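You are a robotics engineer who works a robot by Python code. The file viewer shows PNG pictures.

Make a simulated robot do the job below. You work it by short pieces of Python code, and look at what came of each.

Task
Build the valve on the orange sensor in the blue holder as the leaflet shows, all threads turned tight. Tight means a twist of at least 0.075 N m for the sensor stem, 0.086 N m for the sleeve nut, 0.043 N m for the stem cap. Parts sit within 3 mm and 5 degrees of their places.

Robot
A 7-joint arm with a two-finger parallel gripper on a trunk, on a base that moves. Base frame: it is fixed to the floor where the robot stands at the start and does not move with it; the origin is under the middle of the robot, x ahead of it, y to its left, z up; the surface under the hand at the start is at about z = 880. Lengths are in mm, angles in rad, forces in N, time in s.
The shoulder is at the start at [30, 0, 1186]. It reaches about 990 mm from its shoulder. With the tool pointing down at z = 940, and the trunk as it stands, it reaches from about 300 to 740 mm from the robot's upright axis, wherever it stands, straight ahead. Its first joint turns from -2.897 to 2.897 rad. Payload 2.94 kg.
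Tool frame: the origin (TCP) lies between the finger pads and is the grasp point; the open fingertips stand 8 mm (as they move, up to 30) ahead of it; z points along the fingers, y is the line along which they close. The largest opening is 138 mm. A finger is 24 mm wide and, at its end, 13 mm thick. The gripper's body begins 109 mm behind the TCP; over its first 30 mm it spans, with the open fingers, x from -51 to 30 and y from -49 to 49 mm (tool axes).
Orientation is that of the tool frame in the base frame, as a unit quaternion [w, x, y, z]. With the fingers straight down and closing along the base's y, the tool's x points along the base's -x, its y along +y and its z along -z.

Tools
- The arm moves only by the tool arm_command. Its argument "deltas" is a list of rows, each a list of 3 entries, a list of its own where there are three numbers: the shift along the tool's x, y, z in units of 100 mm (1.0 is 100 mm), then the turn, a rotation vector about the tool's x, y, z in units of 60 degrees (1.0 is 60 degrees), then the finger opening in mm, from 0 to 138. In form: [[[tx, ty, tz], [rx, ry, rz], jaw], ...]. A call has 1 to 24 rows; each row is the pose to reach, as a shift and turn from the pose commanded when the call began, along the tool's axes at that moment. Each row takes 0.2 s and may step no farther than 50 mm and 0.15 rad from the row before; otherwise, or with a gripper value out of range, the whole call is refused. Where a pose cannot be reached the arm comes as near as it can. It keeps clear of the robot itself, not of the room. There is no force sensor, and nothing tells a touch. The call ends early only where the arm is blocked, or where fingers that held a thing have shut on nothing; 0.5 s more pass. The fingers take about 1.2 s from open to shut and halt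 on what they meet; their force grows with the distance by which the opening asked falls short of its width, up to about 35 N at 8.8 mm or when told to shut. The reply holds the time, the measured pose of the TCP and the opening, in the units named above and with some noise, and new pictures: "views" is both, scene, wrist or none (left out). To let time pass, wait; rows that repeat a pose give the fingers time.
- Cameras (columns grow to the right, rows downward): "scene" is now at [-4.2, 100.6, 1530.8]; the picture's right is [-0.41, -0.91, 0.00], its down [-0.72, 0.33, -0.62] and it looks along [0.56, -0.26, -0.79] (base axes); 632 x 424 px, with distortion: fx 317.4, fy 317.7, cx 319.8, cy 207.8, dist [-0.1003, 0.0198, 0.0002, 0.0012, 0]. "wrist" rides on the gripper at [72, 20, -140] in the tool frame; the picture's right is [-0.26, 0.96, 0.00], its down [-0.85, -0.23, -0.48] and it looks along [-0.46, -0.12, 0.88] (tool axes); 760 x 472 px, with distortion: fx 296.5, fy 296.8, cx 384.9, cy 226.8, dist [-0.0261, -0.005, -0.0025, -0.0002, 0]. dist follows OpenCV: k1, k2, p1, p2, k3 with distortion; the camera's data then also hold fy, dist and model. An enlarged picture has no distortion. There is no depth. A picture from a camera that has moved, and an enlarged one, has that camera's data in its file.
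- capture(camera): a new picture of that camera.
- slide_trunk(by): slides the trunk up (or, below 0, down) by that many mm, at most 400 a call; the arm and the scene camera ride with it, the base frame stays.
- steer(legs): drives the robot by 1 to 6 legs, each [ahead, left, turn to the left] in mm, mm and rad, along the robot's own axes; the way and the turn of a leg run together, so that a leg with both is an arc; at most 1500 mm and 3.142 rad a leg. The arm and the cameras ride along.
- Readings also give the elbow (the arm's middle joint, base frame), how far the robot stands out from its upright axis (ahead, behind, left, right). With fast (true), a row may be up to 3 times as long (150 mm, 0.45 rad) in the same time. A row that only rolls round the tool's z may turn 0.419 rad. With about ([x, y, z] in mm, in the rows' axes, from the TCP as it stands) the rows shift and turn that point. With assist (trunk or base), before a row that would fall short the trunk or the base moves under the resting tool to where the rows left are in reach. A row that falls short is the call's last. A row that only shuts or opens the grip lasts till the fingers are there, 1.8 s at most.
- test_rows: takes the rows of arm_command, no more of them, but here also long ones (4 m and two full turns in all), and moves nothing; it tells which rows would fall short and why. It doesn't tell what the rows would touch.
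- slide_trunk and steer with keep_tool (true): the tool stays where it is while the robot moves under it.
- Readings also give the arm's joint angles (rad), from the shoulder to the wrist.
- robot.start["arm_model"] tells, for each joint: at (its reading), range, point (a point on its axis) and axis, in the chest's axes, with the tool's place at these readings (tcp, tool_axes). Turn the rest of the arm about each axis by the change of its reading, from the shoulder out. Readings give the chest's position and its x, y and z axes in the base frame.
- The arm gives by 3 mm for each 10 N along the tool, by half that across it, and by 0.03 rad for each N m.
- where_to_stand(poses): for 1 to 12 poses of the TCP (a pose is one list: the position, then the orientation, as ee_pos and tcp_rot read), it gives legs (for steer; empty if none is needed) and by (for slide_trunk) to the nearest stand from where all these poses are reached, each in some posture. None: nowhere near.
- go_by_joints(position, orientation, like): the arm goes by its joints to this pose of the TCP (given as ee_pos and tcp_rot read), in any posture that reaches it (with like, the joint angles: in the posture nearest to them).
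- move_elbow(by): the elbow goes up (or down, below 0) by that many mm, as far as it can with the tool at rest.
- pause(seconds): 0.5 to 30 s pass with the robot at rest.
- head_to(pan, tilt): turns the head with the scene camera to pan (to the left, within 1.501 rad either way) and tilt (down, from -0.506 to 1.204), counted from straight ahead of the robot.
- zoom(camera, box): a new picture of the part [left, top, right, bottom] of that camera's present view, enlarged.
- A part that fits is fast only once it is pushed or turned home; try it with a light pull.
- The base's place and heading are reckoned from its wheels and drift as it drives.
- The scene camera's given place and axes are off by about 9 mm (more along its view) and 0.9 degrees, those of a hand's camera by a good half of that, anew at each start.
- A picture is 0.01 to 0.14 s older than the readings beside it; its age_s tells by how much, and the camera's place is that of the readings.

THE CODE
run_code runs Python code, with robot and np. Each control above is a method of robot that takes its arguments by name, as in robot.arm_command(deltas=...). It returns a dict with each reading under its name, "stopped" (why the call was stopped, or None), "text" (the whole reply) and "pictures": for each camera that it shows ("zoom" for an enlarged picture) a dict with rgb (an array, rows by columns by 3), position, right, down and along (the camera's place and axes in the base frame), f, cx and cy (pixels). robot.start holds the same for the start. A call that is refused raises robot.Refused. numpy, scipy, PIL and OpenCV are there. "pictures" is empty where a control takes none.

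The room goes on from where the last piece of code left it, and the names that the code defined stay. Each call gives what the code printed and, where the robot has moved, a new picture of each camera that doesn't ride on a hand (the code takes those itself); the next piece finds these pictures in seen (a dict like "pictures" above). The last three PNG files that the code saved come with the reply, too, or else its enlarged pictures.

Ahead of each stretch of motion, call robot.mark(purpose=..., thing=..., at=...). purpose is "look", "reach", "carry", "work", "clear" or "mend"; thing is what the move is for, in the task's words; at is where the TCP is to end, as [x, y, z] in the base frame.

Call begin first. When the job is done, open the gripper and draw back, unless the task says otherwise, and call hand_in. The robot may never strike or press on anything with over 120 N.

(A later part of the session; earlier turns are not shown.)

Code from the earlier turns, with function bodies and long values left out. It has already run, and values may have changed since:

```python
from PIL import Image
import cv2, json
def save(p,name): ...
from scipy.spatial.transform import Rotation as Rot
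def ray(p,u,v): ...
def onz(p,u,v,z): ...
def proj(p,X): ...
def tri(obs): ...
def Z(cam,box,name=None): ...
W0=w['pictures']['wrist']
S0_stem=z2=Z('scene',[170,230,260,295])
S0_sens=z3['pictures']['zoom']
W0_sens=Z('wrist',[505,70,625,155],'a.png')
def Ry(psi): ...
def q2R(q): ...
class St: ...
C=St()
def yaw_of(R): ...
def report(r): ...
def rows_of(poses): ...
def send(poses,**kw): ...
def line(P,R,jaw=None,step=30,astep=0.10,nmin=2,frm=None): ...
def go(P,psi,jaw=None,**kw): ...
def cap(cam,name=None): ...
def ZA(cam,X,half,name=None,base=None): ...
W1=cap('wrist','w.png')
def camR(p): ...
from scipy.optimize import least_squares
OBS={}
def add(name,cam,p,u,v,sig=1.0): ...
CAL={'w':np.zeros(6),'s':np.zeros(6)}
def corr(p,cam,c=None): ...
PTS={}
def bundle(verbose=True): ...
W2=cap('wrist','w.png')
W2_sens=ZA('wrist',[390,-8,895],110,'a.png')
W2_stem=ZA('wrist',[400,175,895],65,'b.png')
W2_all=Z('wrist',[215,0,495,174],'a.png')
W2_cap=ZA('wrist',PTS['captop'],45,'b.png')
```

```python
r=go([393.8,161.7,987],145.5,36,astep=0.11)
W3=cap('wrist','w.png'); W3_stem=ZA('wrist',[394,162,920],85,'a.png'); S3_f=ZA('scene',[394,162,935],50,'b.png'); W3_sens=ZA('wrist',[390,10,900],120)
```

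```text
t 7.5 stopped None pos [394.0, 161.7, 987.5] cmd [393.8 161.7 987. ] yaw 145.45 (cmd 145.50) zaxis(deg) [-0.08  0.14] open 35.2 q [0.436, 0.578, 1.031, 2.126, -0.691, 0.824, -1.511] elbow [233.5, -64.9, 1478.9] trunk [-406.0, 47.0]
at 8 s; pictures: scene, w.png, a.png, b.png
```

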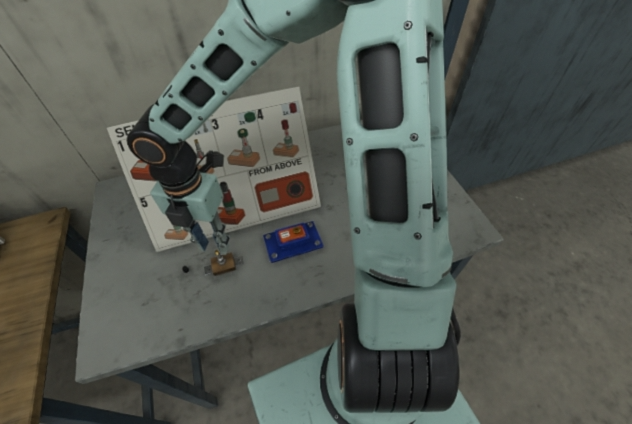

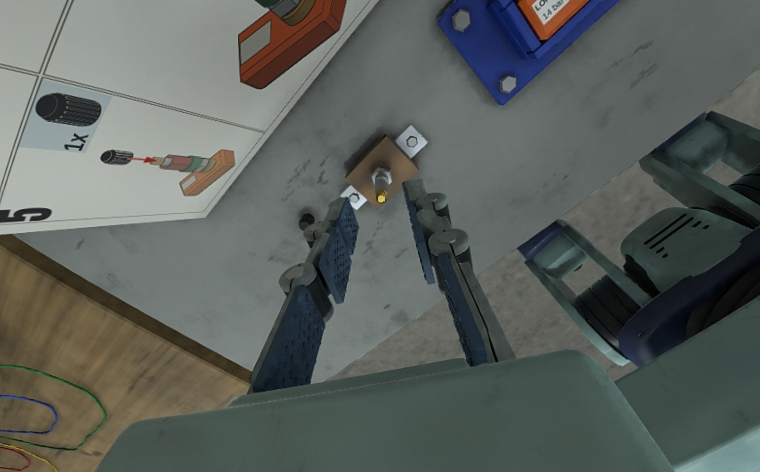

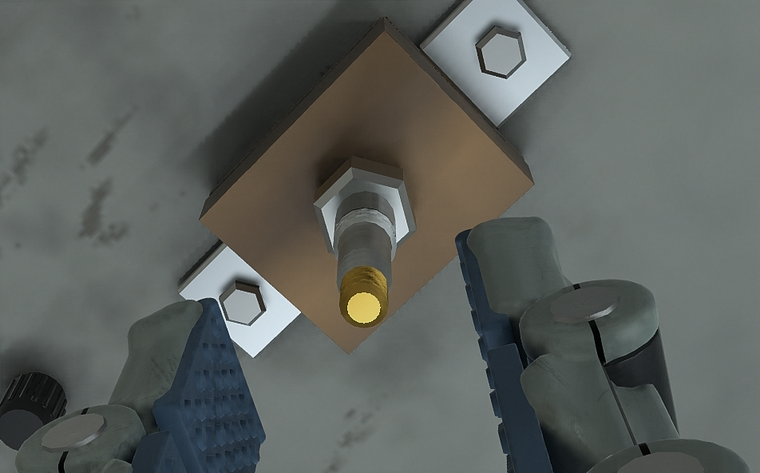

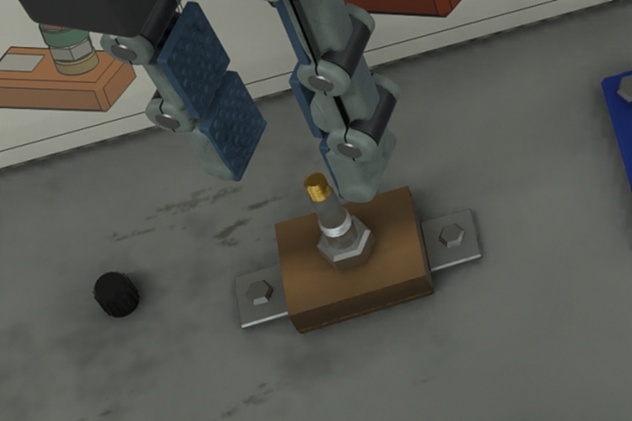

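```python
for k,uv in dict(stemtop=(364,307.5),blockFR=(535,183),blockBR=(384,27),blockFL=(349,353),blockBL=(199,219),bboltR=(501,53.5),bboltL=(240.5,306)).items(): add(k,'w',W3_stem,*uv,1.2)
for k,uv in dict(stemtop=(315,180),blockBR=(409,186),blockBL=(275,223),bboltR=(451.5,233),bboltL=(259,290.5)).items(): add(k,'s',S3_f,*uv,1.2)
add('bboltL','s',S0_stem,276,248,1.2)
add('captop','w',W3_stem,18,428,2)
add('tipA','w',W3_stem,213,299,2);add('tipA','s',S3_f,266,124,1.5)
add('tipB','w',W3_stem,265,440,2);add('tipB','s',S3_f,239,180,1.5)
bundle()
# nominal mount from the mean of readings
def mount_est(lst):
    ts=[];Rs=[]
    for p,r_ in lst:
        R=q2R(r_['tcp_rot']); ts.append(R.T@(p['position']-np.array(r_['ee_pos']))); Rs.append(R.T@camR(p))
    return np.array(ts),Rot.from_matrix(np.array(Rs))
ML=[(W0,robot.start),(W1,C.log[0][3]),(W2,C.log[1][3]),(W3,C.log[2][3])]
ts,Rs=mount_est(ML); print(ts,ts.mean(0)); print(np.degrees((Rs*Rs.mean().inv()).as_rotvec())); print(np.round(Rs.mean().as_matrix().T,4).tolist())
MT=ts.mean(0); MR=Rs.mean().as_matrix()
def toolpose(p):
    R=camR(p)@MR.T; U,_,Vt=np.linalg.svd(R); R=U@Vt
    return p['position']-R@MT,R
P,R=toolpose(W3); print(P,yaw_of(R),np.degrees(R[:2,2]))
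for k in ('tipA','tipB','stemtop'): print(k,R.T@(PTS[k]-P))
```

```text
w [ 1.15 -3.14 -5.61  0.14  0.14  0.64] [0.39 1.92 3.6  0.09 0.07 0.04]
s [-0.71  5.37 -4.71 -0.17  0.3   0.32] [2.8  3.9  3.51 0.27 0.21 0.1 ]
hole [387.75 -21.36 919.93] [0.28 0.24 4.12] [ 0.2  0.4 -0.3  0.6  0.7  0.3  0.3 -0.3]
boltFR [354.92 -59.97 885.43] [0.35 0.25 4.14] [ 0.2 -0.2 -1.4  0.5  1.2  1.3  1.7 -0.4]
boltBR [411.32 -65.23 885.08] [0.42 0.27 4.16] [ 0.2 -0.3 -0.3  0.7 -0.1  0.6  1.8  0.1]
boltFL [364.98  46.52 885.12] [0.29 0.32 4.14] [ 0.3 -0.1 -0.6 -1.   0.1  1.2  0.3  0.2]
cornFR [342.59 -70.08 876.94] [0.43 0.37 4.18] [1.  0.8 0.5 0.6 0.1 0.1]
cornBR [420.94 -77.74 879.29] [0.5  0.34 4.2 ] [-0.5 -0.5 -0.   0.  -0.3 -1.1 -0.1  0.2]
cornFL [354.87  58.8  878.59] [0.39 0.42 4.15] [-0.7 -0.7 -0.8 -1.5  0.6  1.9 -0.2 -0.8]
stemtop [394.9  161.79 939.69] [0.21 0.27 4.08] [-0.2  0.2  0.6 -0.   1.4  0.   0.1 -1.2 -0.2 -1.4  0.  -0.3]
captop [418.41 246.51 887.28] [0.37 0.74 4.21] [-1.5 -1.3 -0.2  0.3 -0.9 -1.  -0.5  0.7  0.6  1.6]
blockFR [372.22 138.39 888.86] [0.2  0.25 4.1 ] [-3.3  0.1  0.4 -0.8  0.3  0.3 -1.  -1.4  0.5 -0.1]
blockBR [412.29 134.94 888.54] [0.24 0.25 4.11] [-0.7 -1.3 -1.1 -0.3  0.1  0.1 -0.9 -0.7  0.4  2.1 -0.6 -0.3]
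blockFL [377.06 188.36 889.06] [0.22 0.32 4.11] [ 1.   1.   0.5 -0.3 -0.3  1.  -0.4 -0.7 -0.1  0.7]
blockBL [416.99 184.72 888.9 ] [0.26 0.31 4.13] [ 1.  -0.2 -0.3 -0.8  0.3  0.3 -0.7  0.1 -0.3  0.4  0.6  0.7]
bboltR [391.23 125.85 878.75] [0.22 0.23 4.11] [ 0.  -0.1  0.8  1.  -0.5 -0.5 -0.   0.2  0.3  0.5]
green [ 294.49 -365.43  881.18] [0.61 0.33 4.09] [ 0.1  0.7  0.2 -0.6]
boltBL [422.08  41.2  883.84] [0.56 0.38 4.35] [-0.   0.1  0.2  0.1]
labTL [398.53  15.1  913.48] [0.31 0.32 4.14] [ 0.   0.1  0.1 -0.4 -0.4 -0. ]
labTR [396.32  -2.96 912.92] [0.31 0.3  4.14] [ 0.4 -0.1 -0.1  0.   0.   0.3]
labBR [382.41  -1.54 913.03] [0.3  0.3  4.13] [-0.7  0.2  0.2 -0.4 -0.4 -0.5]
labBL [384.44  16.6  912.58] [0.31 0.32 4.13] [-0.5  0.4  0.4 -0.4 -0.7 -0.6]
bboltL [398.22 197.87 878.98] [0.28 0.33 4.17] [-0.1  0.1  0.2 -0.3  0.1  0.3]
tipA [415.84 170.81 952.26] [0.34 0.41 4.11] [-0.1  0.1  0.3  0. ]
tipB [396.19 184.05 953.49] [0.36 0.43 4.09] [-0.3  0.2  0.5  0.1]
[[  72.24   19.16 -139.1 ]
 [  71.89   20.29 -138.55]
 [  71.51   20.4  -141.5 ]
 [  72.78   19.27 -139.61]] [  72.11   19.78 -139.69]
[[ 0.13  0.02 -0.06]
 [-0.01 -0.03  0.03]
 [-0.06 -0.05  0.04]
 [-0.07  0.05 -0.  ]]
[[-0.2627, 0.9649, -0.001], [-0.8487, -0.2316, -0.4755], [-0.459, -0.1241, 0.8797]]
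[394.85 161.52 987.33] 145.4540172534929 [-0.07  0.06]
tipA [ 12.08 -19.56  35.05]
tipB [-11.62 -19.32  33.86]
stemtop [-0.03 -0.24 47.64]
at 8 s; pictures: none, as the robot has not moved
```

```python
MT=np.array([72.1,19.8,-139.8])
ZTIP=toolpose(W3)[0][2]-29.7
def bundle(verbose=True,show=None):
    names=[k for k in OBS if len(OBS[k])>1]
    X0=[tri([(corr(p,c),u,v) for c,p,u,v,s in OBS[k]])[0] for k in names]
    ia,ib=names.index('tipA'),names.index('tipB')
    def res(x):
        cal={'w':x[:6],'s':x[6:12]}; out=[x[:6]/np.array([3,3,8,.5,.5,.5]),x[6:12]/np.array([5,5,12,.6,.6,.6])]
        cache={}
        for i,k in enumerate(names):
            X=x[12+3*i:15+3*i]
            for c,p,u,v,s in OBS[k]:
                key=(c,tuple(p['position']),p['f'],p['cx'],p['cy'])
                if key not in cache: cache[key]=corr(p,c,cal[c])
                out.append((proj(cache[key],X)[0]-[u,v])/s)
        out.append([((x[14+3*ia]+x[14+3*ib])/2-ZTIP)/0.1])
        return np.concatenate(out)
    sol=least_squares(res,np.concatenate([CAL['w'],CAL['s']]+X0),loss='soft_l1',f_scale=2)
    x=sol.x; CAL['w']=x[:6];CAL['s']=x[6:12]
    sd=np.sqrt(np.diag(np.linalg.inv(sol.jac.T@sol.jac)))
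    print('w',x[:6],sd[:6]);print('s',x[6:12],sd[6:12]); rr=res(x)[12:]; j=0
    for i,k in enumerate(names):
        PTS[k]=x[12+3*i:15+3*i]; n=2*len(OBS[k])
        if verbose and (show is None or k in show): print(k,PTS[k],sd[12+3*i:15+3*i],np.round(rr[j:j+n],1))
        j+=n
bundle(show=['hole','stemtop','blockFR','blockBL','captop','green','cornFL'])
def where(p=None):
    p=p or cap('wrist'); P,R=toolpose(p); print('tool',P,'yaw %.2f'%yaw_of(R),'tilt',np.degrees(R[:2,2]),'err vs cmd',P-C.P); return P,R
zb=np.mean([PTS[k][2] for k in PTS if 'block' in k]); print(zb)
robot.mark(purpose='reach',thing='sensor stem',at=[394.5,161.8,zb+32])
r=go([394.3,161.9,zb+32.0],145.5,28,step=15)
W4=cap('wrist'); P,R=where(W4)
W4_stem=ZA('wrist',[394,162,915],85,'a.png'); S4=ZA('scene',[394,162,915],40,'b.png')
```

```text
w [ 1.14 -0.95 -9.81  0.13  0.13  0.64] [0.39 0.4  0.63 0.09 0.07 0.04]
s [-0.65  3.48 -8.68 -0.09  0.3   0.34] [2.8  3.28 1.5  0.26 0.21 0.1 ]
hole [387.76 -21.4  924.69] [0.29 0.24 0.82] [ 0.2  0.3 -0.3  0.6  0.7  0.3  0.3 -0.3]
cornFL [354.9   58.78 883.31] [0.39 0.42 0.95] [-0.8 -0.7 -0.8 -1.5  0.6  1.9 -0.2 -0.8]
stemtop [394.95 161.8  944.37] [0.21 0.27 0.61] [-0.2  0.1  0.6 -0.1  1.4 -0.   0.1 -1.2 -0.2 -1.4  0.  -0.3]
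captop [418.47 246.51 892.  ] [0.37 0.74 1.07] [-1.5 -1.3 -0.2  0.3 -0.9 -1.  -0.5  0.7  0.6  1.6]
blockFR [372.26 138.38 893.56] [0.2  0.25 0.69] [-3.4  0.1  0.4 -0.9  0.3  0.3 -1.  -1.4  0.5 -0.1]
blockBL [417.05 184.71 893.62] [0.26 0.31 0.73] [ 1.  -0.1 -0.2 -0.8  0.3  0.4 -0.7  0.1 -0.3  0.3  0.6  0.7]
green [ 294.46 -365.44  885.92] [0.62 0.33 0.89] [ 0.1  0.7  0.2 -0.6]
893.55221775758
t 9.0 stopped None pos [393.9, 162.1, 926.1] cmd [394.3  161.9  925.55] yaw 145.34 (cmd 145.50) zaxis(deg) [-0.22  0.07] open 27.1 q [0.316, 0.698, 0.883, 2.142, -0.857, 0.714, -1.384] elbow [273.4, -51.1, 1445.9] trunk [-406.0, 47.0]
tool [395.01 162.52 925.73] yaw 145.37 tilt [-0.25  0.02] err vs cmd [0.71 0.62 0.18]
at 9 s; pictures: scene, a.png, b.png
```

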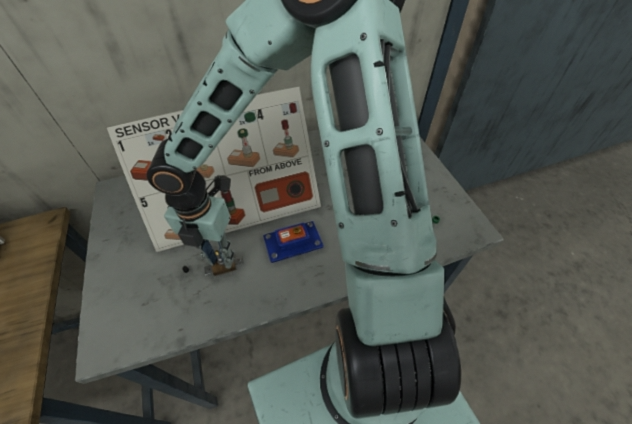

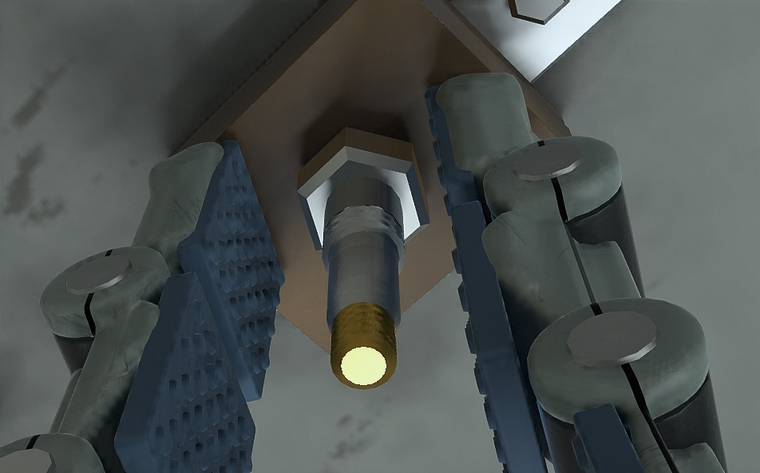

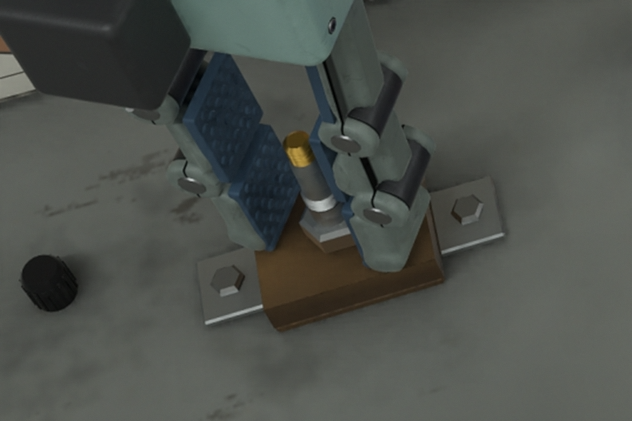

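```python
def intool(p):
    # corrected wrist picture expressed in the tool frame
    q=dict(p); q['position']=MT.copy(); q['right'],q['down'],q['along']=MR.T
    return corr(q,'w')
pw=corr(W4_stem,'w'); ps=corr(S4,'s')
X,e=tri([(pw,363.5,366),(ps,296,139)]); print('stemtop',X,e,R.T@(X-P))
print('stemtop on z',onz(pw,363.5,366,944.4), R.T@(onz(pw,363.5,366,944.4)-P))
X,e=tri([(pw,284,289),(ps,273,251)]); print('tipB',X,e,R.T@(X-P))
hb=np.array([onz(pw,u,v,zb) for u,v in [(301,167),(346,127),(411,143)]]); print(hb); cen=hb[0]+hb[2]-hb[1]; print(cen,R.T@(cen-P))
for zz in (6,7,8):
    h=np.array([onz(pw,u,v,zb+zz) for u,v in [(297,189),(345,146),(413,163),(429,224),(315,251)]]); print(zz,h[:3]-hb, R.T@((h[0]+h[2]+h[3]+h[4])/4-P))
```

```text
stemtop [394.73 162.02 945.24] [0.29132981147286047, 0.29132981147291687] [ -0.03   0.61 -19.5 ]
stemtop on z [394.45 162.73 944.4 ] [ -0.66   0.19 -18.66]
tipB [393.32 182.19 896.67] [0.5734576071380555, 0.5734576071380054] [-12.46 -15.29  29.08]
[[403.22 166.33 893.55]
 [402.06 157.17 893.55]
 [393.09 153.07 893.55]]
[394.25 162.23 893.55] [-0.34  0.6  32.18]
6 [[-0.25  0.88  6.  ]
 [-0.23  0.44  6.  ]
 [-0.44  0.41  6.  ]] [-1.46 -0.03 26.19]
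7 [[ 0.    0.5   7.  ]
 [ 0.03  0.11  7.  ]
 [-0.13  0.1   7.  ]] [-1.01  0.1  25.19]
8 [[ 0.25  0.11  8.  ]
 [ 0.28 -0.22  8.  ]
 [ 0.18 -0.21  8.  ]] [-0.55  0.22 24.18]
at 9 s; pictures: none, as the robot has not moved
```

```python
Pg=C.P+C.R@np.array([-0.5,0.3,0.8])
r=send([(Pg,C.R,22),(Pg,C.R,12),(Pg,C.R,12)])
W5=cap('wrist'); P,R=where(W5)
W5_stem=ZA('wrist',[394,162,915],85,'a.png')
robot.mark(purpose='carry',thing='sensor stem',at=[387.8,-21.4,958])
if 12.5<r['opening']<18:
    r=send(line(C.P+[0,0,14],C.R,step=5)+line(C.P+[0,-10,60],C.R,step=20,frm=(C.P+[0,0,14],C.R,C.jaw)))
    W6=cap('wrist'); P,R=where(W6)
    W6_stem=ZA('wrist',P+[0,0,-10],85,'b.png'); S6=ZA('scene',P+[0,0,-20],35,'c.png')
```

```text
t 10.2 stopped None pos [392.5, 162.6, 924.5] cmd [393.72 161.94 924.75] yaw 145.31 (cmd 145.50) zaxis(deg) [-0.22  0.07] open 17.1 q [0.314, 0.698, 0.88, 2.145, -0.86, 0.71, -1.379] elbow [273.4, -51.1, 1445.9] trunk [-406.0, 47.0]
tool [394.37 162.46 924.49] yaw 145.38 tilt [-0.22  0.  ] err vs cmd [ 0.65  0.52 -0.26]
t 11.8 stopped None pos [392.9, 152.4, 986.3] cmd [393.72 151.94 984.75] yaw 145.34 (cmd 145.50) zaxis(deg) [-0.11  0.03] open 17.1 q [0.464, 0.578, 1.037, 2.138, -0.698, 0.817, -1.524] elbow [233.0, -68.9, 1478.2] trunk [-406.0, 47.0]
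tool [394.11 152.82 985.06] yaw 145.35 tilt [-0.14  0.14] err vs cmd [0.39 0.89 0.31]
at 12 s; pictures: scene, a.png, b.png, c.png
```

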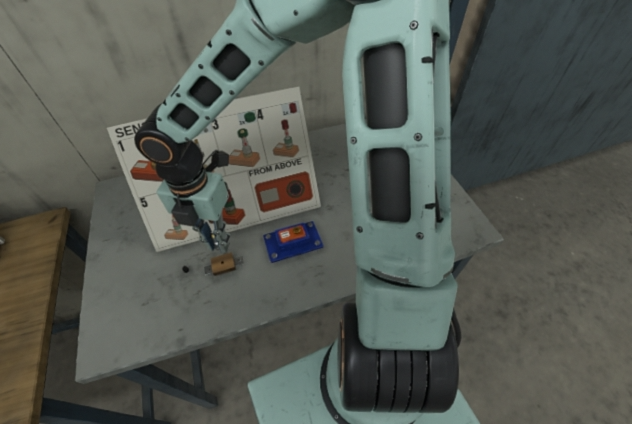

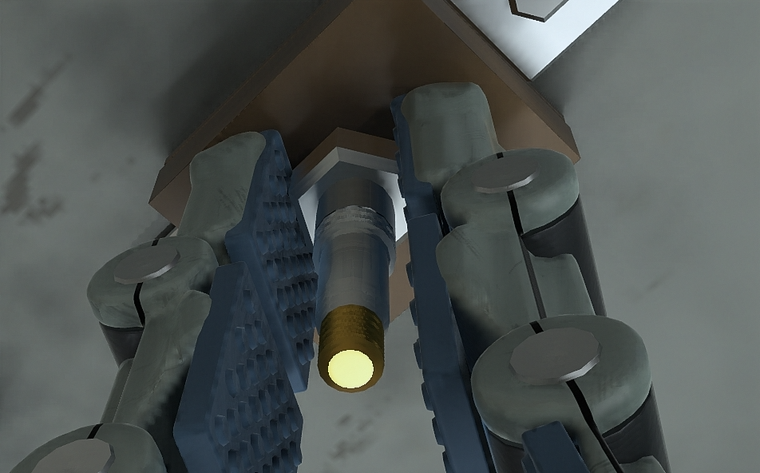

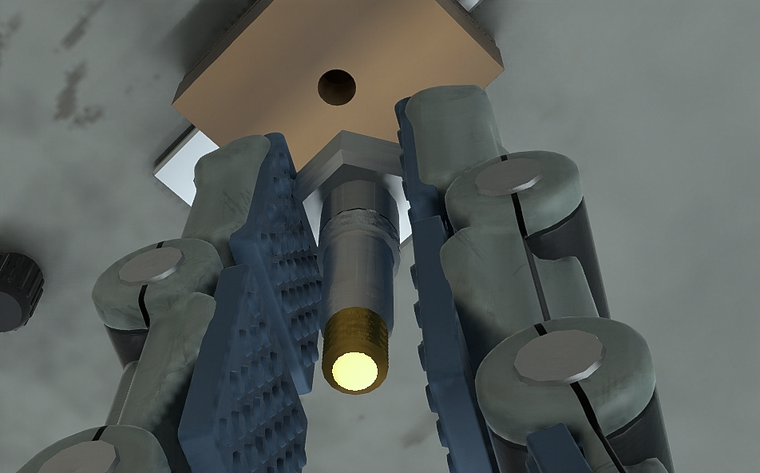

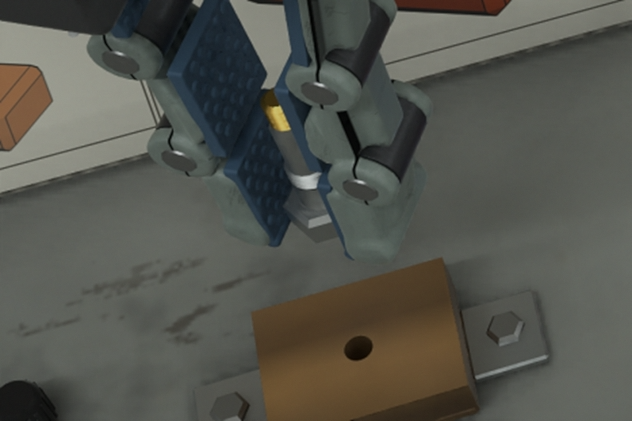

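```python
def blob(p,u,v,tol=40,rad=60):
    im=cv2.GaussianBlur(p['rgb'],(3,3),0); m=np.zeros((im.shape[0]+2,im.shape[1]+2),np.uint8)
    cv2.floodFill(im.copy(),m,(int(u),int(v)),0,(tol,)*3,(tol,)*3,4|cv2.FLOODFILL_FIXED_RANGE|cv2.FLOODFILL_MASK_ONLY|(255<<8))
    m=(m[1:-1,1:-1]==255).astype(np.uint8); c=max(cv2.findContours(m,cv2.RETR_EXTERNAL,cv2.CHAIN_APPROX_NONE)[0],key=len)
    return c[:,0,:].astype(float)
def circ(p,pts,z):
    Q=np.array([onz(p,u,v,z)[:2] for u,v in pts]); A=np.c_[2*Q,np.ones(len(Q))]; s=np.linalg.lstsq(A,(Q**2).sum(1),rcond=None)[0]
    rr=np.sqrt(s[2]+s[0]**2+s[1]**2); return s[:2],round(2*rr,2),round(float(np.std(np.linalg.norm(Q-s[:2],axis=1))),3)
pt=intool(W6_stem)
c=blob(W6_stem,355,371,60)
for zt in (-20.5,-20.0): print('top',zt,circ(pt,c,zt))
for zt in (30.5,31): print('hex tip corner',onz(pt,342,130,zt), onz(pt,341,149,zt-7.5))
X,e=tri([(corr(W6_stem,'w'),*c.mean(0)),(corr(S6,'s'),268,99)]); print(R.T@(X-P),e)
print('block hole',circ(corr(W6_stem,'w'),blob(W6_stem,337,87,45),zb))
hole=PTS['hole'].copy()
r=go([hole[0]-0.5,hole[1]-0.3,hole[2]+31+34],158,step=25)
W7=cap('wrist','w.png'); P,R=where(W7)
W7_h=ZA('wrist',hole+[0,0,20],85,'b.png'); S7=ZA('scene',hole+[0,0,20],40,'c.png'); print(r['text'])
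```

```text
top -20.5 (array([ 0.35, -1.65]), np.float64(4.91), 0.035)
top -20.0 (array([ 0.05, -1.74]), np.float64(4.93), 0.035)
hex tip corner [ 9.65 -1.4  30.5 ] [ 9.8  -1.35 23.  ]
hex tip corner [ 9.46 -1.47 31.  ] [ 9.6  -1.42 23.5 ]
[  0.2   -2.21 -20.64] [0.5992317932124203, 0.5992317932124936]
block hole (array([394.61, 162.32]), np.float64(6.94), 0.063)
t 13.7 stopped None pos [386.9, -21.7, 989.8] cmd [387.26 -21.7  989.69] yaw 157.85 (cmd 158.00) zaxis(deg) [ 0.18 -0.27] open 17.1 q [1.063, 0.546, 1.18, 2.257, -0.737, 0.803, -2.135] elbow [151.6, -159.2, 1486.0] trunk [-406.0, 47.0]
tool [388.9  -21.42 990.12] yaw 157.78 tilt [ 0.11 -0.09] err vs cmd [1.65 0.28 0.44]
time_s: 13.7
ee_pos: [386.9, -21.7, 989.8]
tcp_rot: [0.002, 0.981, -0.192, 0.002]
opening: 17.1
joint angles: [1.063, 0.546, 1.18, 2.257, -0.737, 0.803, -2.135]
elbow: [151.6, -159.2, 1486.0]
joints allow a turn about the tool's z of: [6.283, -1.222]
trunk travel left (down, up): [-406.0, 47.0]
robot x, y, heading: [0.5, 3.4, 0.002]
stands out: [471.0, 283.0, 283.0, 283.0]
chest position: [-0.1, 1.0, 1183.8]
chest axes: [[1.0, 0.0, 0.0], [0.0, 1.0, -0.0002], [0.0, 0.0002, 1.0]]
head pan, tilt: [-0.426, 0.904]
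at 14 s; pictures: scene, w.png, b.png, c.png
```

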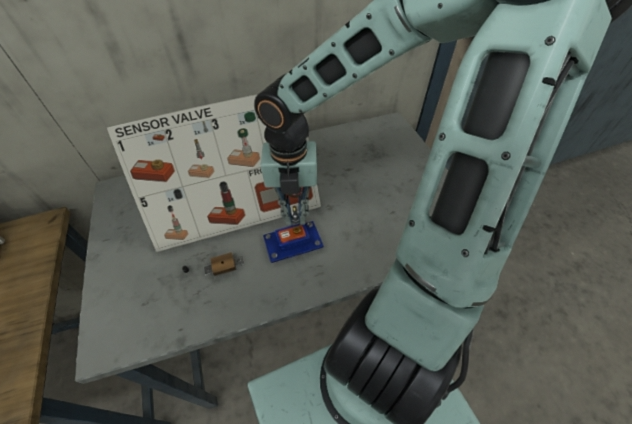

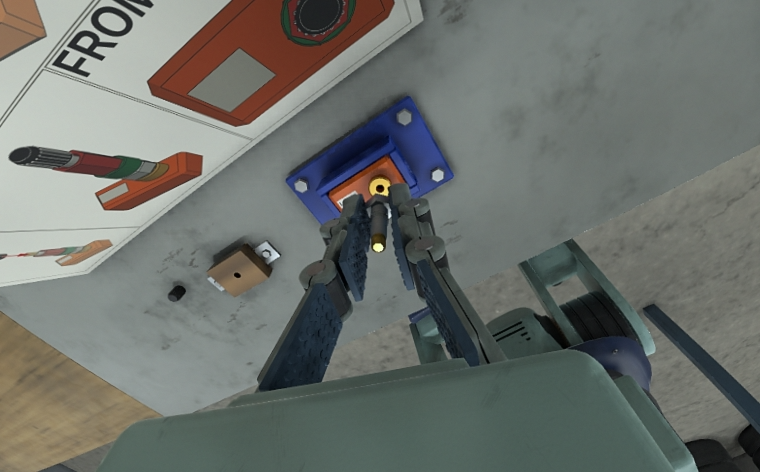

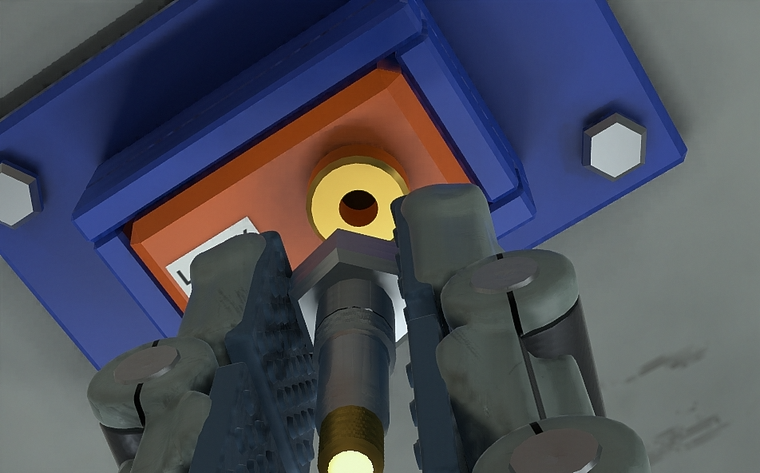

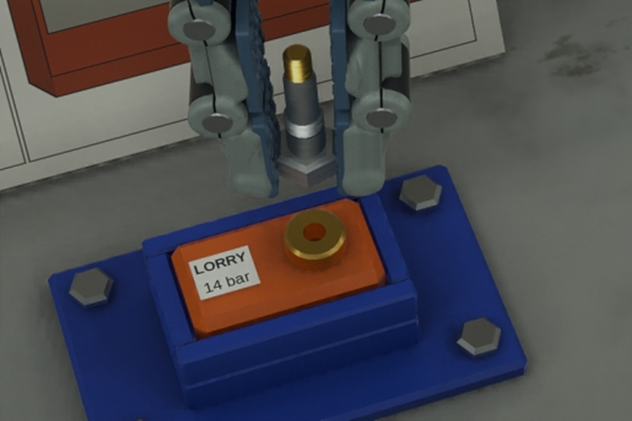

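```python
W7_z=ZA('wrist',hole+[0,0,45],63,'a.png'); S7_z=ZA('scene',hole+[0,0,40],32,'b.png')
for k,uv in dict(hole=(358.3,208),boltFR=(616.5,150)).items(): add(k,'w',W7_h,*uv,1.0)
for k,uv in dict(hole=(314.5,231.5),boltFR=(480,334),boltBR=(421,189.5),boltBL=(90,285)).items(): add(k,'s',S7,*uv,1.2)
W7_all=Z('wrist',[150,85,470,310],'c.png')
```

```text
at 14 s; pictures: a.png, b.png, c.png
```

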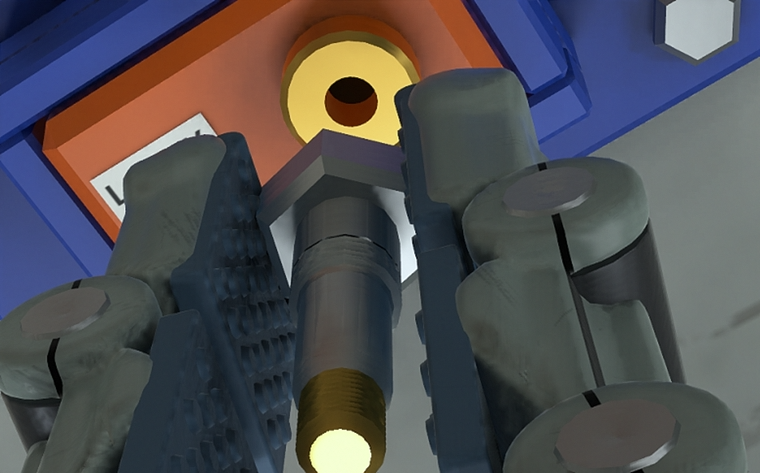

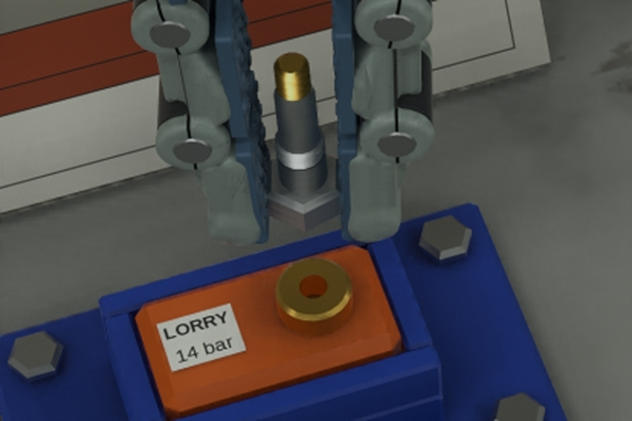

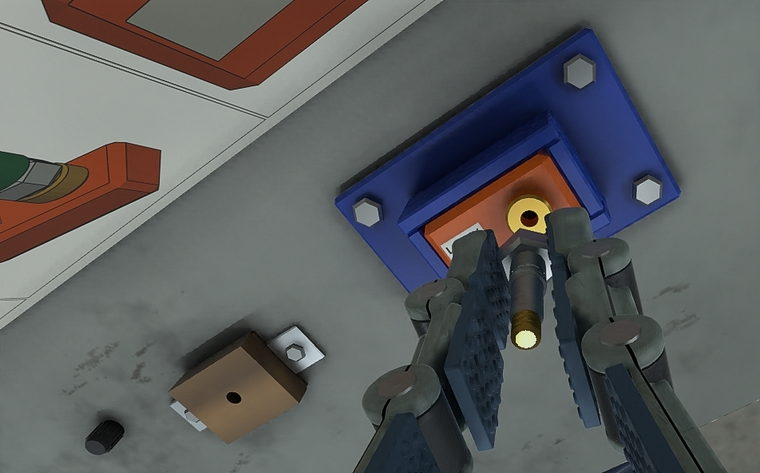

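```python
for k,uv in dict(boltBR=(581.5,73.5),boltBL=(366.5,214.5),bboltR=(293.5,354),captop=(96,446),blockFR=(299,402),blockBR=(237,344),blockBL=(169,390),blockFL=(228,443.5)).items(): add(k,'w',W7_all,*uv,1.0)
add('labTL','w',W7_z,89.5,181,1.5); add('labTR','w',W7_z,201,113,1.5)
for k,uv in dict(labTL=(157,320),labTR=(232,303),labBR=(247,350),labBL=(171,371)).items(): add(k,'s',S7_z,*uv,1.5)
bundle(show=['hole','boltFR','boltBR','boltBL','labTL','labTR','stemtop','captop'])
pw=corr(W7_z,'w'); ps=corr(S7_z,'s')
H,e=tri([(pw,351,102),(ps,313,286)]); print('hole',H,e)
T,e=tri([(pw,341,455),(ps,291,62)]); print('stem top',T,e,R.T@(T-P))
zh=T[2]-51.2
a=onz(pw,325,129,zh); b=onz(ps,304,230,zh); print('hex corners',a,b,np.linalg.norm(a-b),(a+b)/2,R.T@((a+b)/2-P))
a=onz(pw,324,156,zh+7.5); b=onz(ps,304,214,zh+7.5); print('hex corners',a,b,np.linalg.norm(a-b),(a+b)/2,R.T@((a+b)/2-P))
print('hole dia',np.linalg.norm(onz(pw,324.5,102,H[2])-onz(pw,378,102,H[2])),'boss dia',2*np.linalg.norm(onz(pw,281,98,H[2]-1)-H+[0,0,1]))
```

```text
w [ 1.05 -0.93 -8.76  0.04  0.33  0.44] [0.26 0.37 0.56 0.06 0.04 0.03]
s [-1.6   5.1  -4.47 -0.03  0.26  0.29] [2.58 3.2  1.17 0.25 0.2  0.09]
hole [387.89 -20.23 924.53] [0.17 0.15 0.69] [ 0.3 -0.2  1.4  0.5  2.3 -0.5 -0.3  0.5  2.1 -1.5 -0.1  0.1]
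boltFR [355.61 -58.88 888.99] [0.17 0.16 0.72] [ 0.4  0.1 -0.9  0.8  2.4  0.5  0.3  1.   1.6 -0.2  0.1 -0.1]
boltBR [411.86 -64.09 889.11] [0.23 0.17 0.82] [ 0.3 -0.6 -0.   0.8  0.3 -0.5  0.5  0.2 -0.1  0.   0.1 -0.2]
stemtop [394.13 161.88 944.81] [0.16 0.22 0.6 ] [-0.2 -0.1  0.4  0.7  1.3 -0.9 -0.8 -1.5 -0.1  0.1  0.  -0.6]
captop [417.07 246.44 892.65] [0.27 0.73 1.02] [-1.8 -0.9 -0.4  0.3 -1.1 -2.5 -1.2 -0.   0.4  2.4 -1.7  3.8]
boltBL [421.59  42.3  889.23] [0.3  0.25 0.89] [-0.1  0.7 -0.3 -0.1 -0.  -0.1  1.3 -0.3]
labTL [398.46  16.01 918.07] [0.18 0.17 0.69] [ 0.2 -0.2  0.8 -0.5 -1.  -0.1  0.6 -0.3 -0.6  0.6]
labTR [396.4   -1.86 917.17] [0.18 0.18 0.7 ] [ 0.4 -0.   0.7 -0.2 -0.5  0.7  1.6 -0.6 -1.3  0.1]
hole [387.81 -19.95 924.72] [0.14508344795080555, 0.14508344795074893]
stem top [ 388.41  -20.06 1009.11] [0.35749516147781735, 0.3574951614778274] [ -0.92  -1.06 -18.99]
hex corners [397.04 -23.64 957.91] [381.01 -17.17 957.91] 17.292793141130037 [389.02 -20.4  957.91] [-0.34 -1.01 32.21]
hex corners [397.02 -23.65 965.41] [379.96 -17.23 965.41] 18.23318885936666 [388.49 -20.44 965.41] [-0.81 -0.77 24.71]
hole dia 6.765297009381936 boss dia 18.05033914506387
at 14 s; pictures: none, as the robot has not moved
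```

```python
def hexmid(pw,uvw,ps,uvs,D=19.6):
    from scipy.optimize import brentq
    f=lambda z: np.dot(onz(pw,*uvw,z)-onz(ps,*uvs,z),[0.926,-0.378,0])-D
    z=brentq(f,880,1050); return (onz(pw,*uvw,z)+onz(ps,*uvs,z))/2
B1=hexmid(pw,(325,129),ps,(304,230)); B2=hexmid(pw,(324,156),ps,(304,214)); print(B1,B2,R.T@(B1-P),R.T@(B2-P))
off=(B1+B2)[:2]/2-H[:2]; print(off)
P7=P.copy(); H7=H.copy()
r=go([C.P[0]-off[0],C.P[1]-off[1],C.P[2]-21],158,step=8)
W8=cap('wrist'); P,R=where(W8)
W8_z=ZA('wrist',hole+[0,0,15],85,'a.png'); S8_z=ZA('scene',hole+[0,0,25],32,'b.png')
print('predicted stem bottom',P+R@(toolpose(W7)[1].T@(B1-P7)))
```

```text
[388.62 -20.46 960.02] [388.26 -20.47 966.64] [-0.69 -0.81 30.1 ] [-1.   -0.65 23.48]
[ 0.63 -0.52]
t 14.7 stopped None pos [386.2, -20.4, 969.9] cmd [386.62 -21.18 968.69] yaw 157.85 (cmd 158.00) zaxis(deg) [ 0.18 -0.27] open 17.1 q [1.002, 0.578, 1.107, 2.272, -0.798, 0.757, -2.084] elbow [166.6, -158.8, 1478.9] trunk [-406.0, 47.0]
tool [387.56 -20.76 968.95] yaw 157.91 tilt [ 0.17 -0.21] err vs cmd [0.94 0.42 0.27]
predicted stem bottom [387.31 -19.87 938.85]
at 15 s; pictures: scene, a.png, b.png
```

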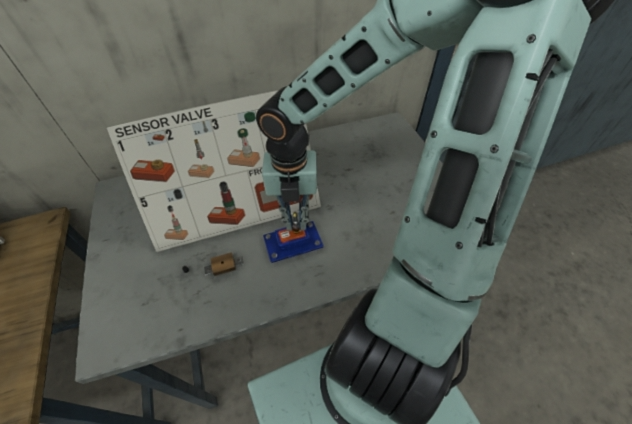

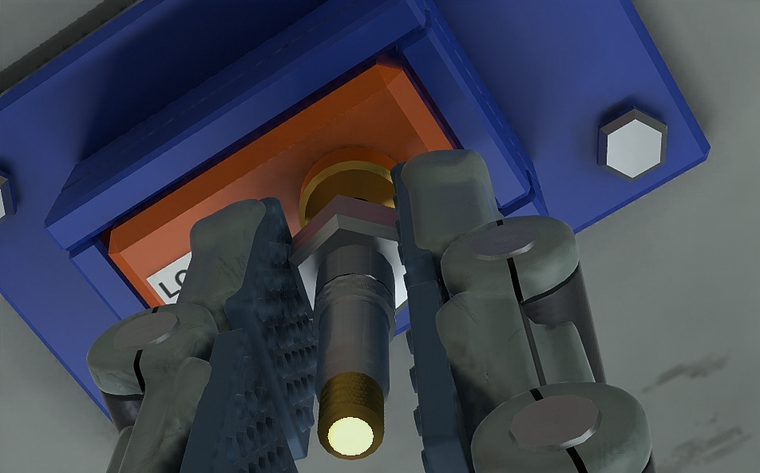

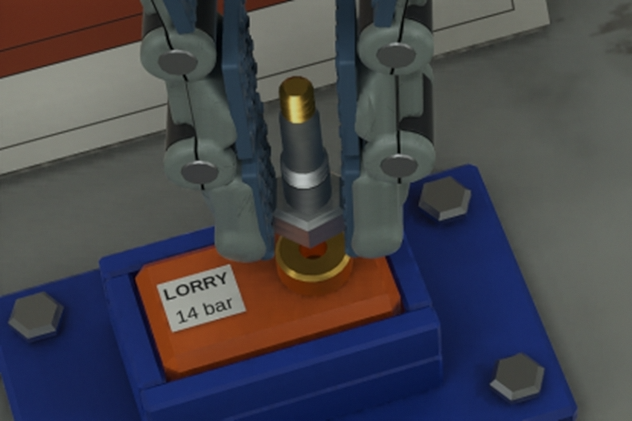

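```python
def ring(c,d,n=48,ph=0): 
    a=np.linspace(0,2*np.pi,n+1)+np.radians(ph); return np.array(c)+np.stack([np.cos(a),np.sin(a),0*a],1)*d/2
def overlay(p,curves,name,crop=None,k=2):
    im=cv2.resize(p['rgb'],None,fx=k,fy=k,interpolation=cv2.INTER_CUBIC); im=np.clip(255*(im/255.)**0.75,0,255).astype(np.uint8)
    cols=[(255,0,0),(0,255,0),(0,255,255),(255,0,255),(255,255,0),(255,255,255)]
    for i,cv in enumerate(curves):
        uv=(proj(p,cv)+0.5)*k-0.5; cv2.polylines(im,[np.round(uv*16).astype(np.int32)],False,cols[i%6],1,cv2.LINE_AA,4)
    if crop: im=im[crop[1]*k:crop[3]*k,crop[0]*k:crop[2]*k]
    Image.fromarray(im).save(name)
pw=corr(W8_z,'w'); ps=corr(S8_z,'s')
B1=hexmid(pw,(337.5,194.5),ps,(310,247.5)); B2=hexmid(pw,(336.5,213.5),ps,(309,230)); print(B1,B2)
T,e=tri([(pw,*blob(W8_z,350,436,60).mean(0)),(ps,295.5,85.5)]); print(T,e)
print('bolt then/now',onz(corr(W7_h,'w'),*blob(W7_h,616,150,30).mean(0),889),onz(pw,*blob(W8_z,634,149,30).mean(0),889))
cv=[ring(H7,6.8),ring(H7-[0,0,1],18),ring(B1,19.6,6,158),ring(B2,19.6,6,158),ring(T,4.9),ring(B1-[0,0,8],6)]
overlay(pw,cv,'a.png',[230,120,470,470],3);overlay(ps,cv,'b.png',[220,60,420,320],4)
```

```text
[387.56 -19.99 939.34] [387.52 -20.07 946.42]
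[387.49 -19.5  988.63] [0.28100676787518886, 0.28100676787518686]
bolt then/now [355.96 -58.5  889.  ] [355.78 -58.33 889.  ]
at 15 s; pictures: a.png, b.png
```

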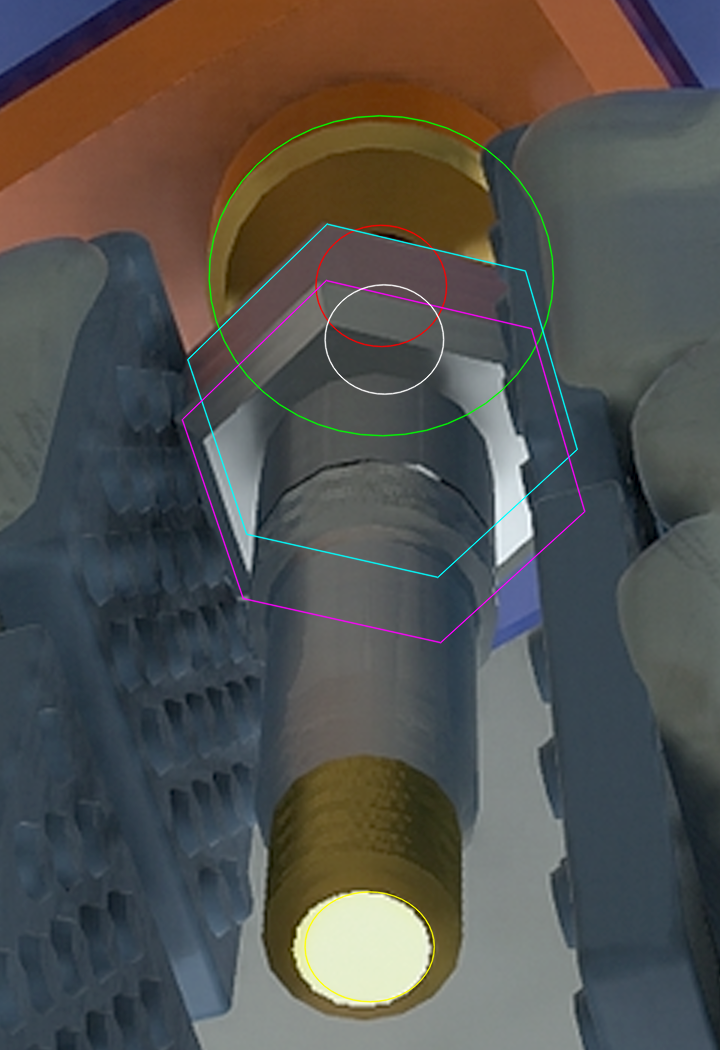

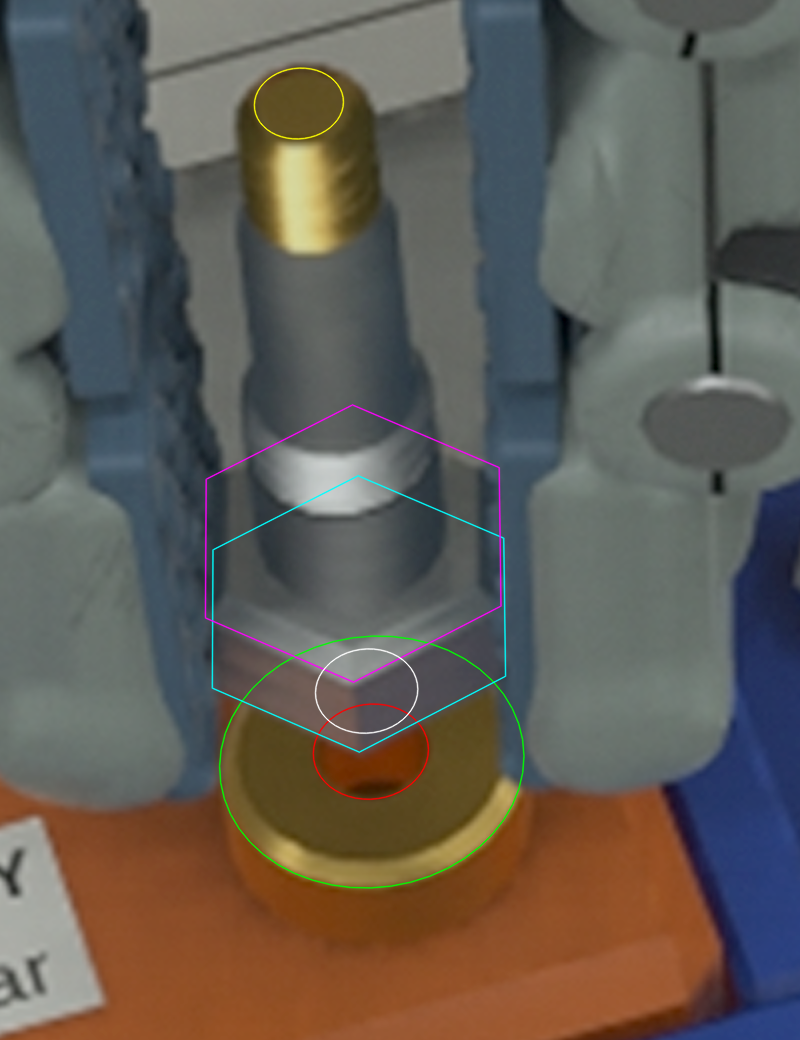

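```python
r=go([C.P[0]+0.15,C.P[1],C.P[2]-11],158,step=3)
W9=cap('wrist'); P,R=where(W9)
WB=[320,178,446,256]; SB=[265,200,329,243]
W9_z=Z('wrist',WB,'a.png'); S9_z=Z('scene',SB,'b.png')
```

```text
t 15.7 stopped None pos [386.2, -21.2, 960.4] cmd [386.77 -21.18 957.69] yaw 157.74 (cmd 158.00) zaxis(deg) [ 0.05 -0.36] open 17.1 q [0.976, 0.593, 1.075, 2.276, -0.826, 0.74, -2.061] elbow [174.4, -160.7, 1475.6] trunk [-406.0, 47.0]
tool [386.75 -19.88 960.98] yaw 157.79 tilt [ 0.13 -0.23] err vs cmd [-0.02  1.3   3.3 ]
at 16 s; pictures: scene, a.png, b.png
```

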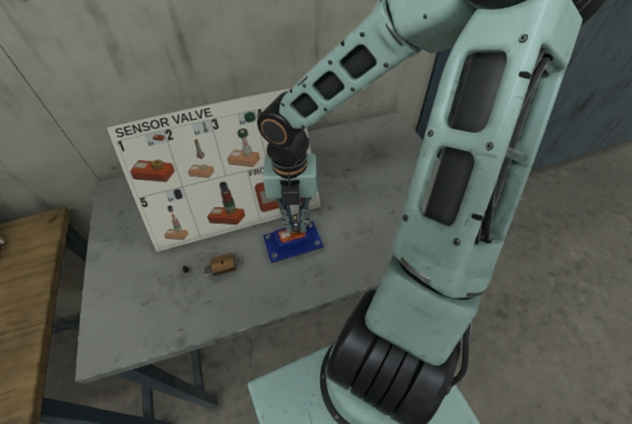

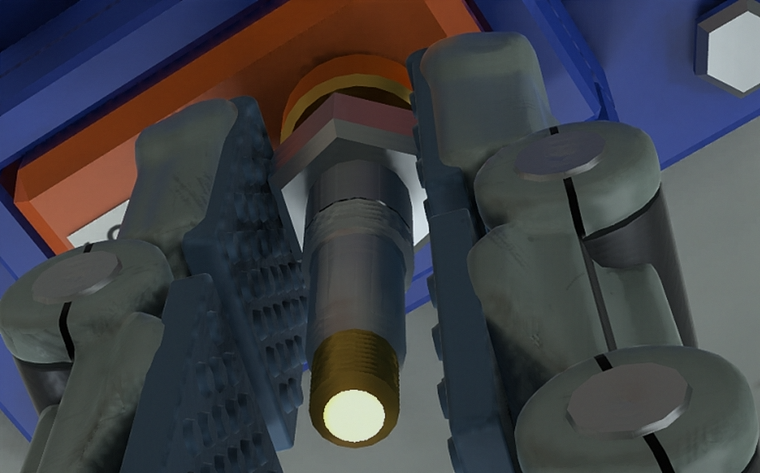

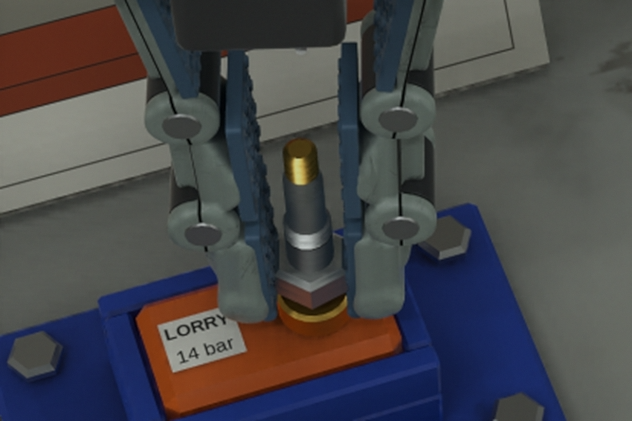

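```python
pw=corr(W9_z,'w'); ps=corr(S9_z,'s')
B1=hexmid(pw,(334,93.5),ps,(311,308)); B2=hexmid(pw,(333.5,119),ps,(310,291)); print(B1,B2,R.T@(B1-P))
T,e=tri([(pw,*blob(W9_z,354,415,60).mean(0)),(ps,299,148.5)]); print(T,e,R.T@(T-P))
print('in tool before/after: top',onz(intool(W8_z),*blob(W8_z,350,436,60).mean(0),-19.5),onz(intool(W9_z),*blob(W9_z,354,415,60).mean(0),-19.5))
print('corner',onz(intool(W8_z),337.5,194.5,30),onz(intool(W9_z),334,93.5,30))
print('label TL',onz(corr(W7_z,'w'),89.5,181,917.5),onz(corr(W8_z,'w'),146,279,917.5),onz(pw,67,237,917.5))
cv=[ring(H7,6.8),ring(H7-[0,0,1],18),ring(B1,19.6,6,158),ring(B2,19.6,6,158),ring(T,4.9)]
overlay(pw,cv,'a.png',[230,20,470,470],2);overlay(ps,cv,'b.png',[220,110,420,370],4)
```

```text
[386.76 -19.41 931.92] [386.7  -19.52 938.94] [-0.27 -0.52 29.06]
[386.77 -19.35 980.78] [0.6490721979929056, 0.649072197992873] [ -0.12  -0.44 -19.8 ]
in tool before/after: top [ -0.56  -1.41 -19.5 ] [ -0.29  -1.15 -19.5 ]
corner [ 9.25 -1.   30.  ] [ 9.18 -1.06 30.  ]
label TL [398.35  16.37 917.5 ] [397.87  16.56 917.5 ] [396.9   17.42 917.5 ]
at 16 s; pictures: a.png, b.png
```

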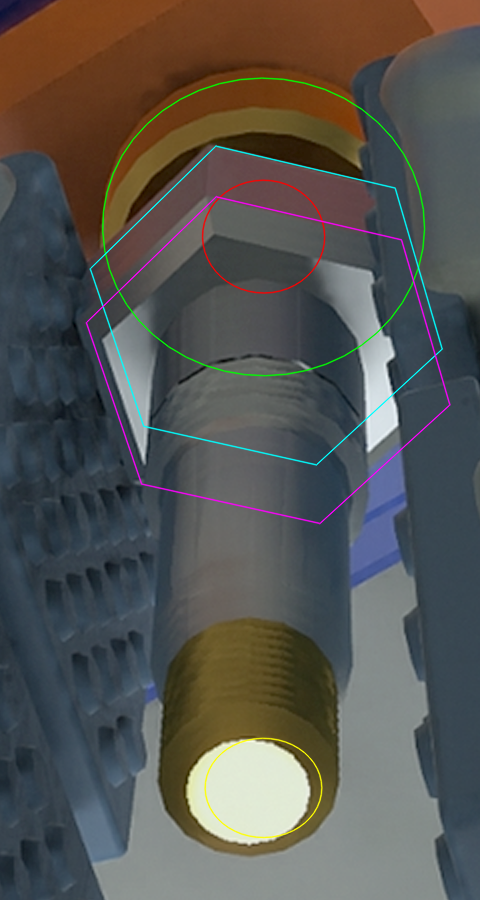

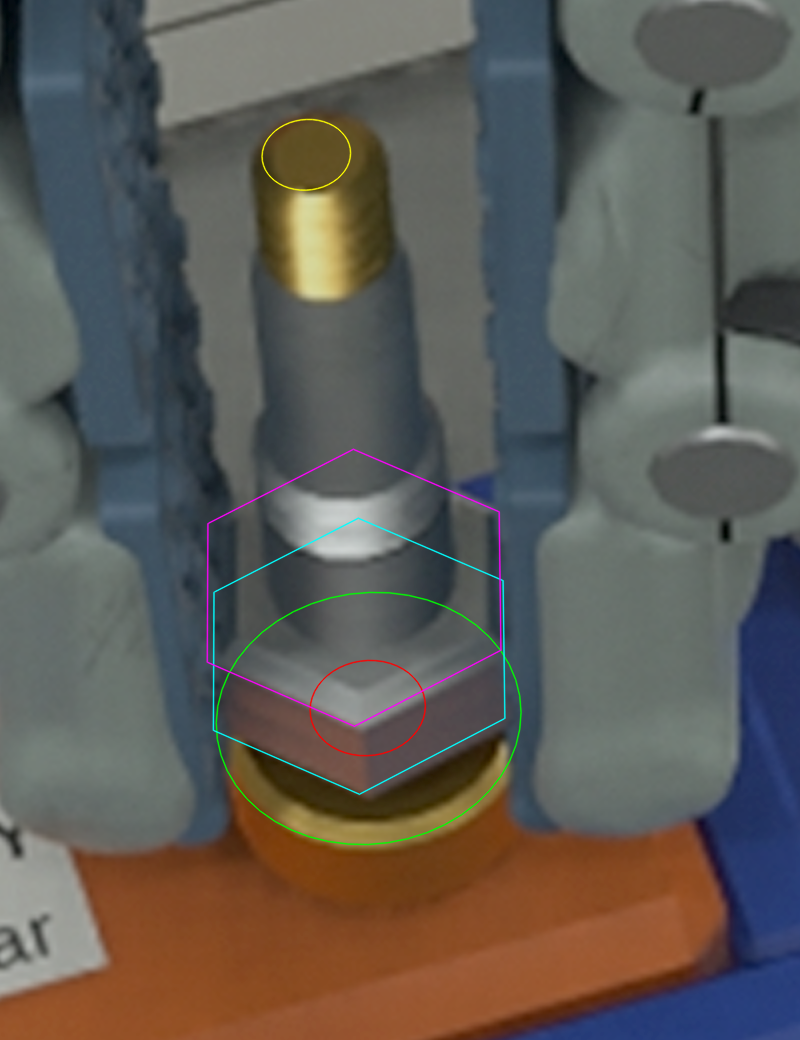

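```python
p=Z('scene',[183,120,215,166]); im=p['rgb']; Image.fromarray(np.clip(255*(im/255.)**0.7,0,255).astype(np.uint8)[:,200:440]).resize((720,1263),Image.BICUBIC).save('a.png')
W9_all=Z('wrist',[150,70,490,320],'b.png'); save(W9,'c.png')
```

```text
at 16 s; pictures: a.png, b.png, c.png
```

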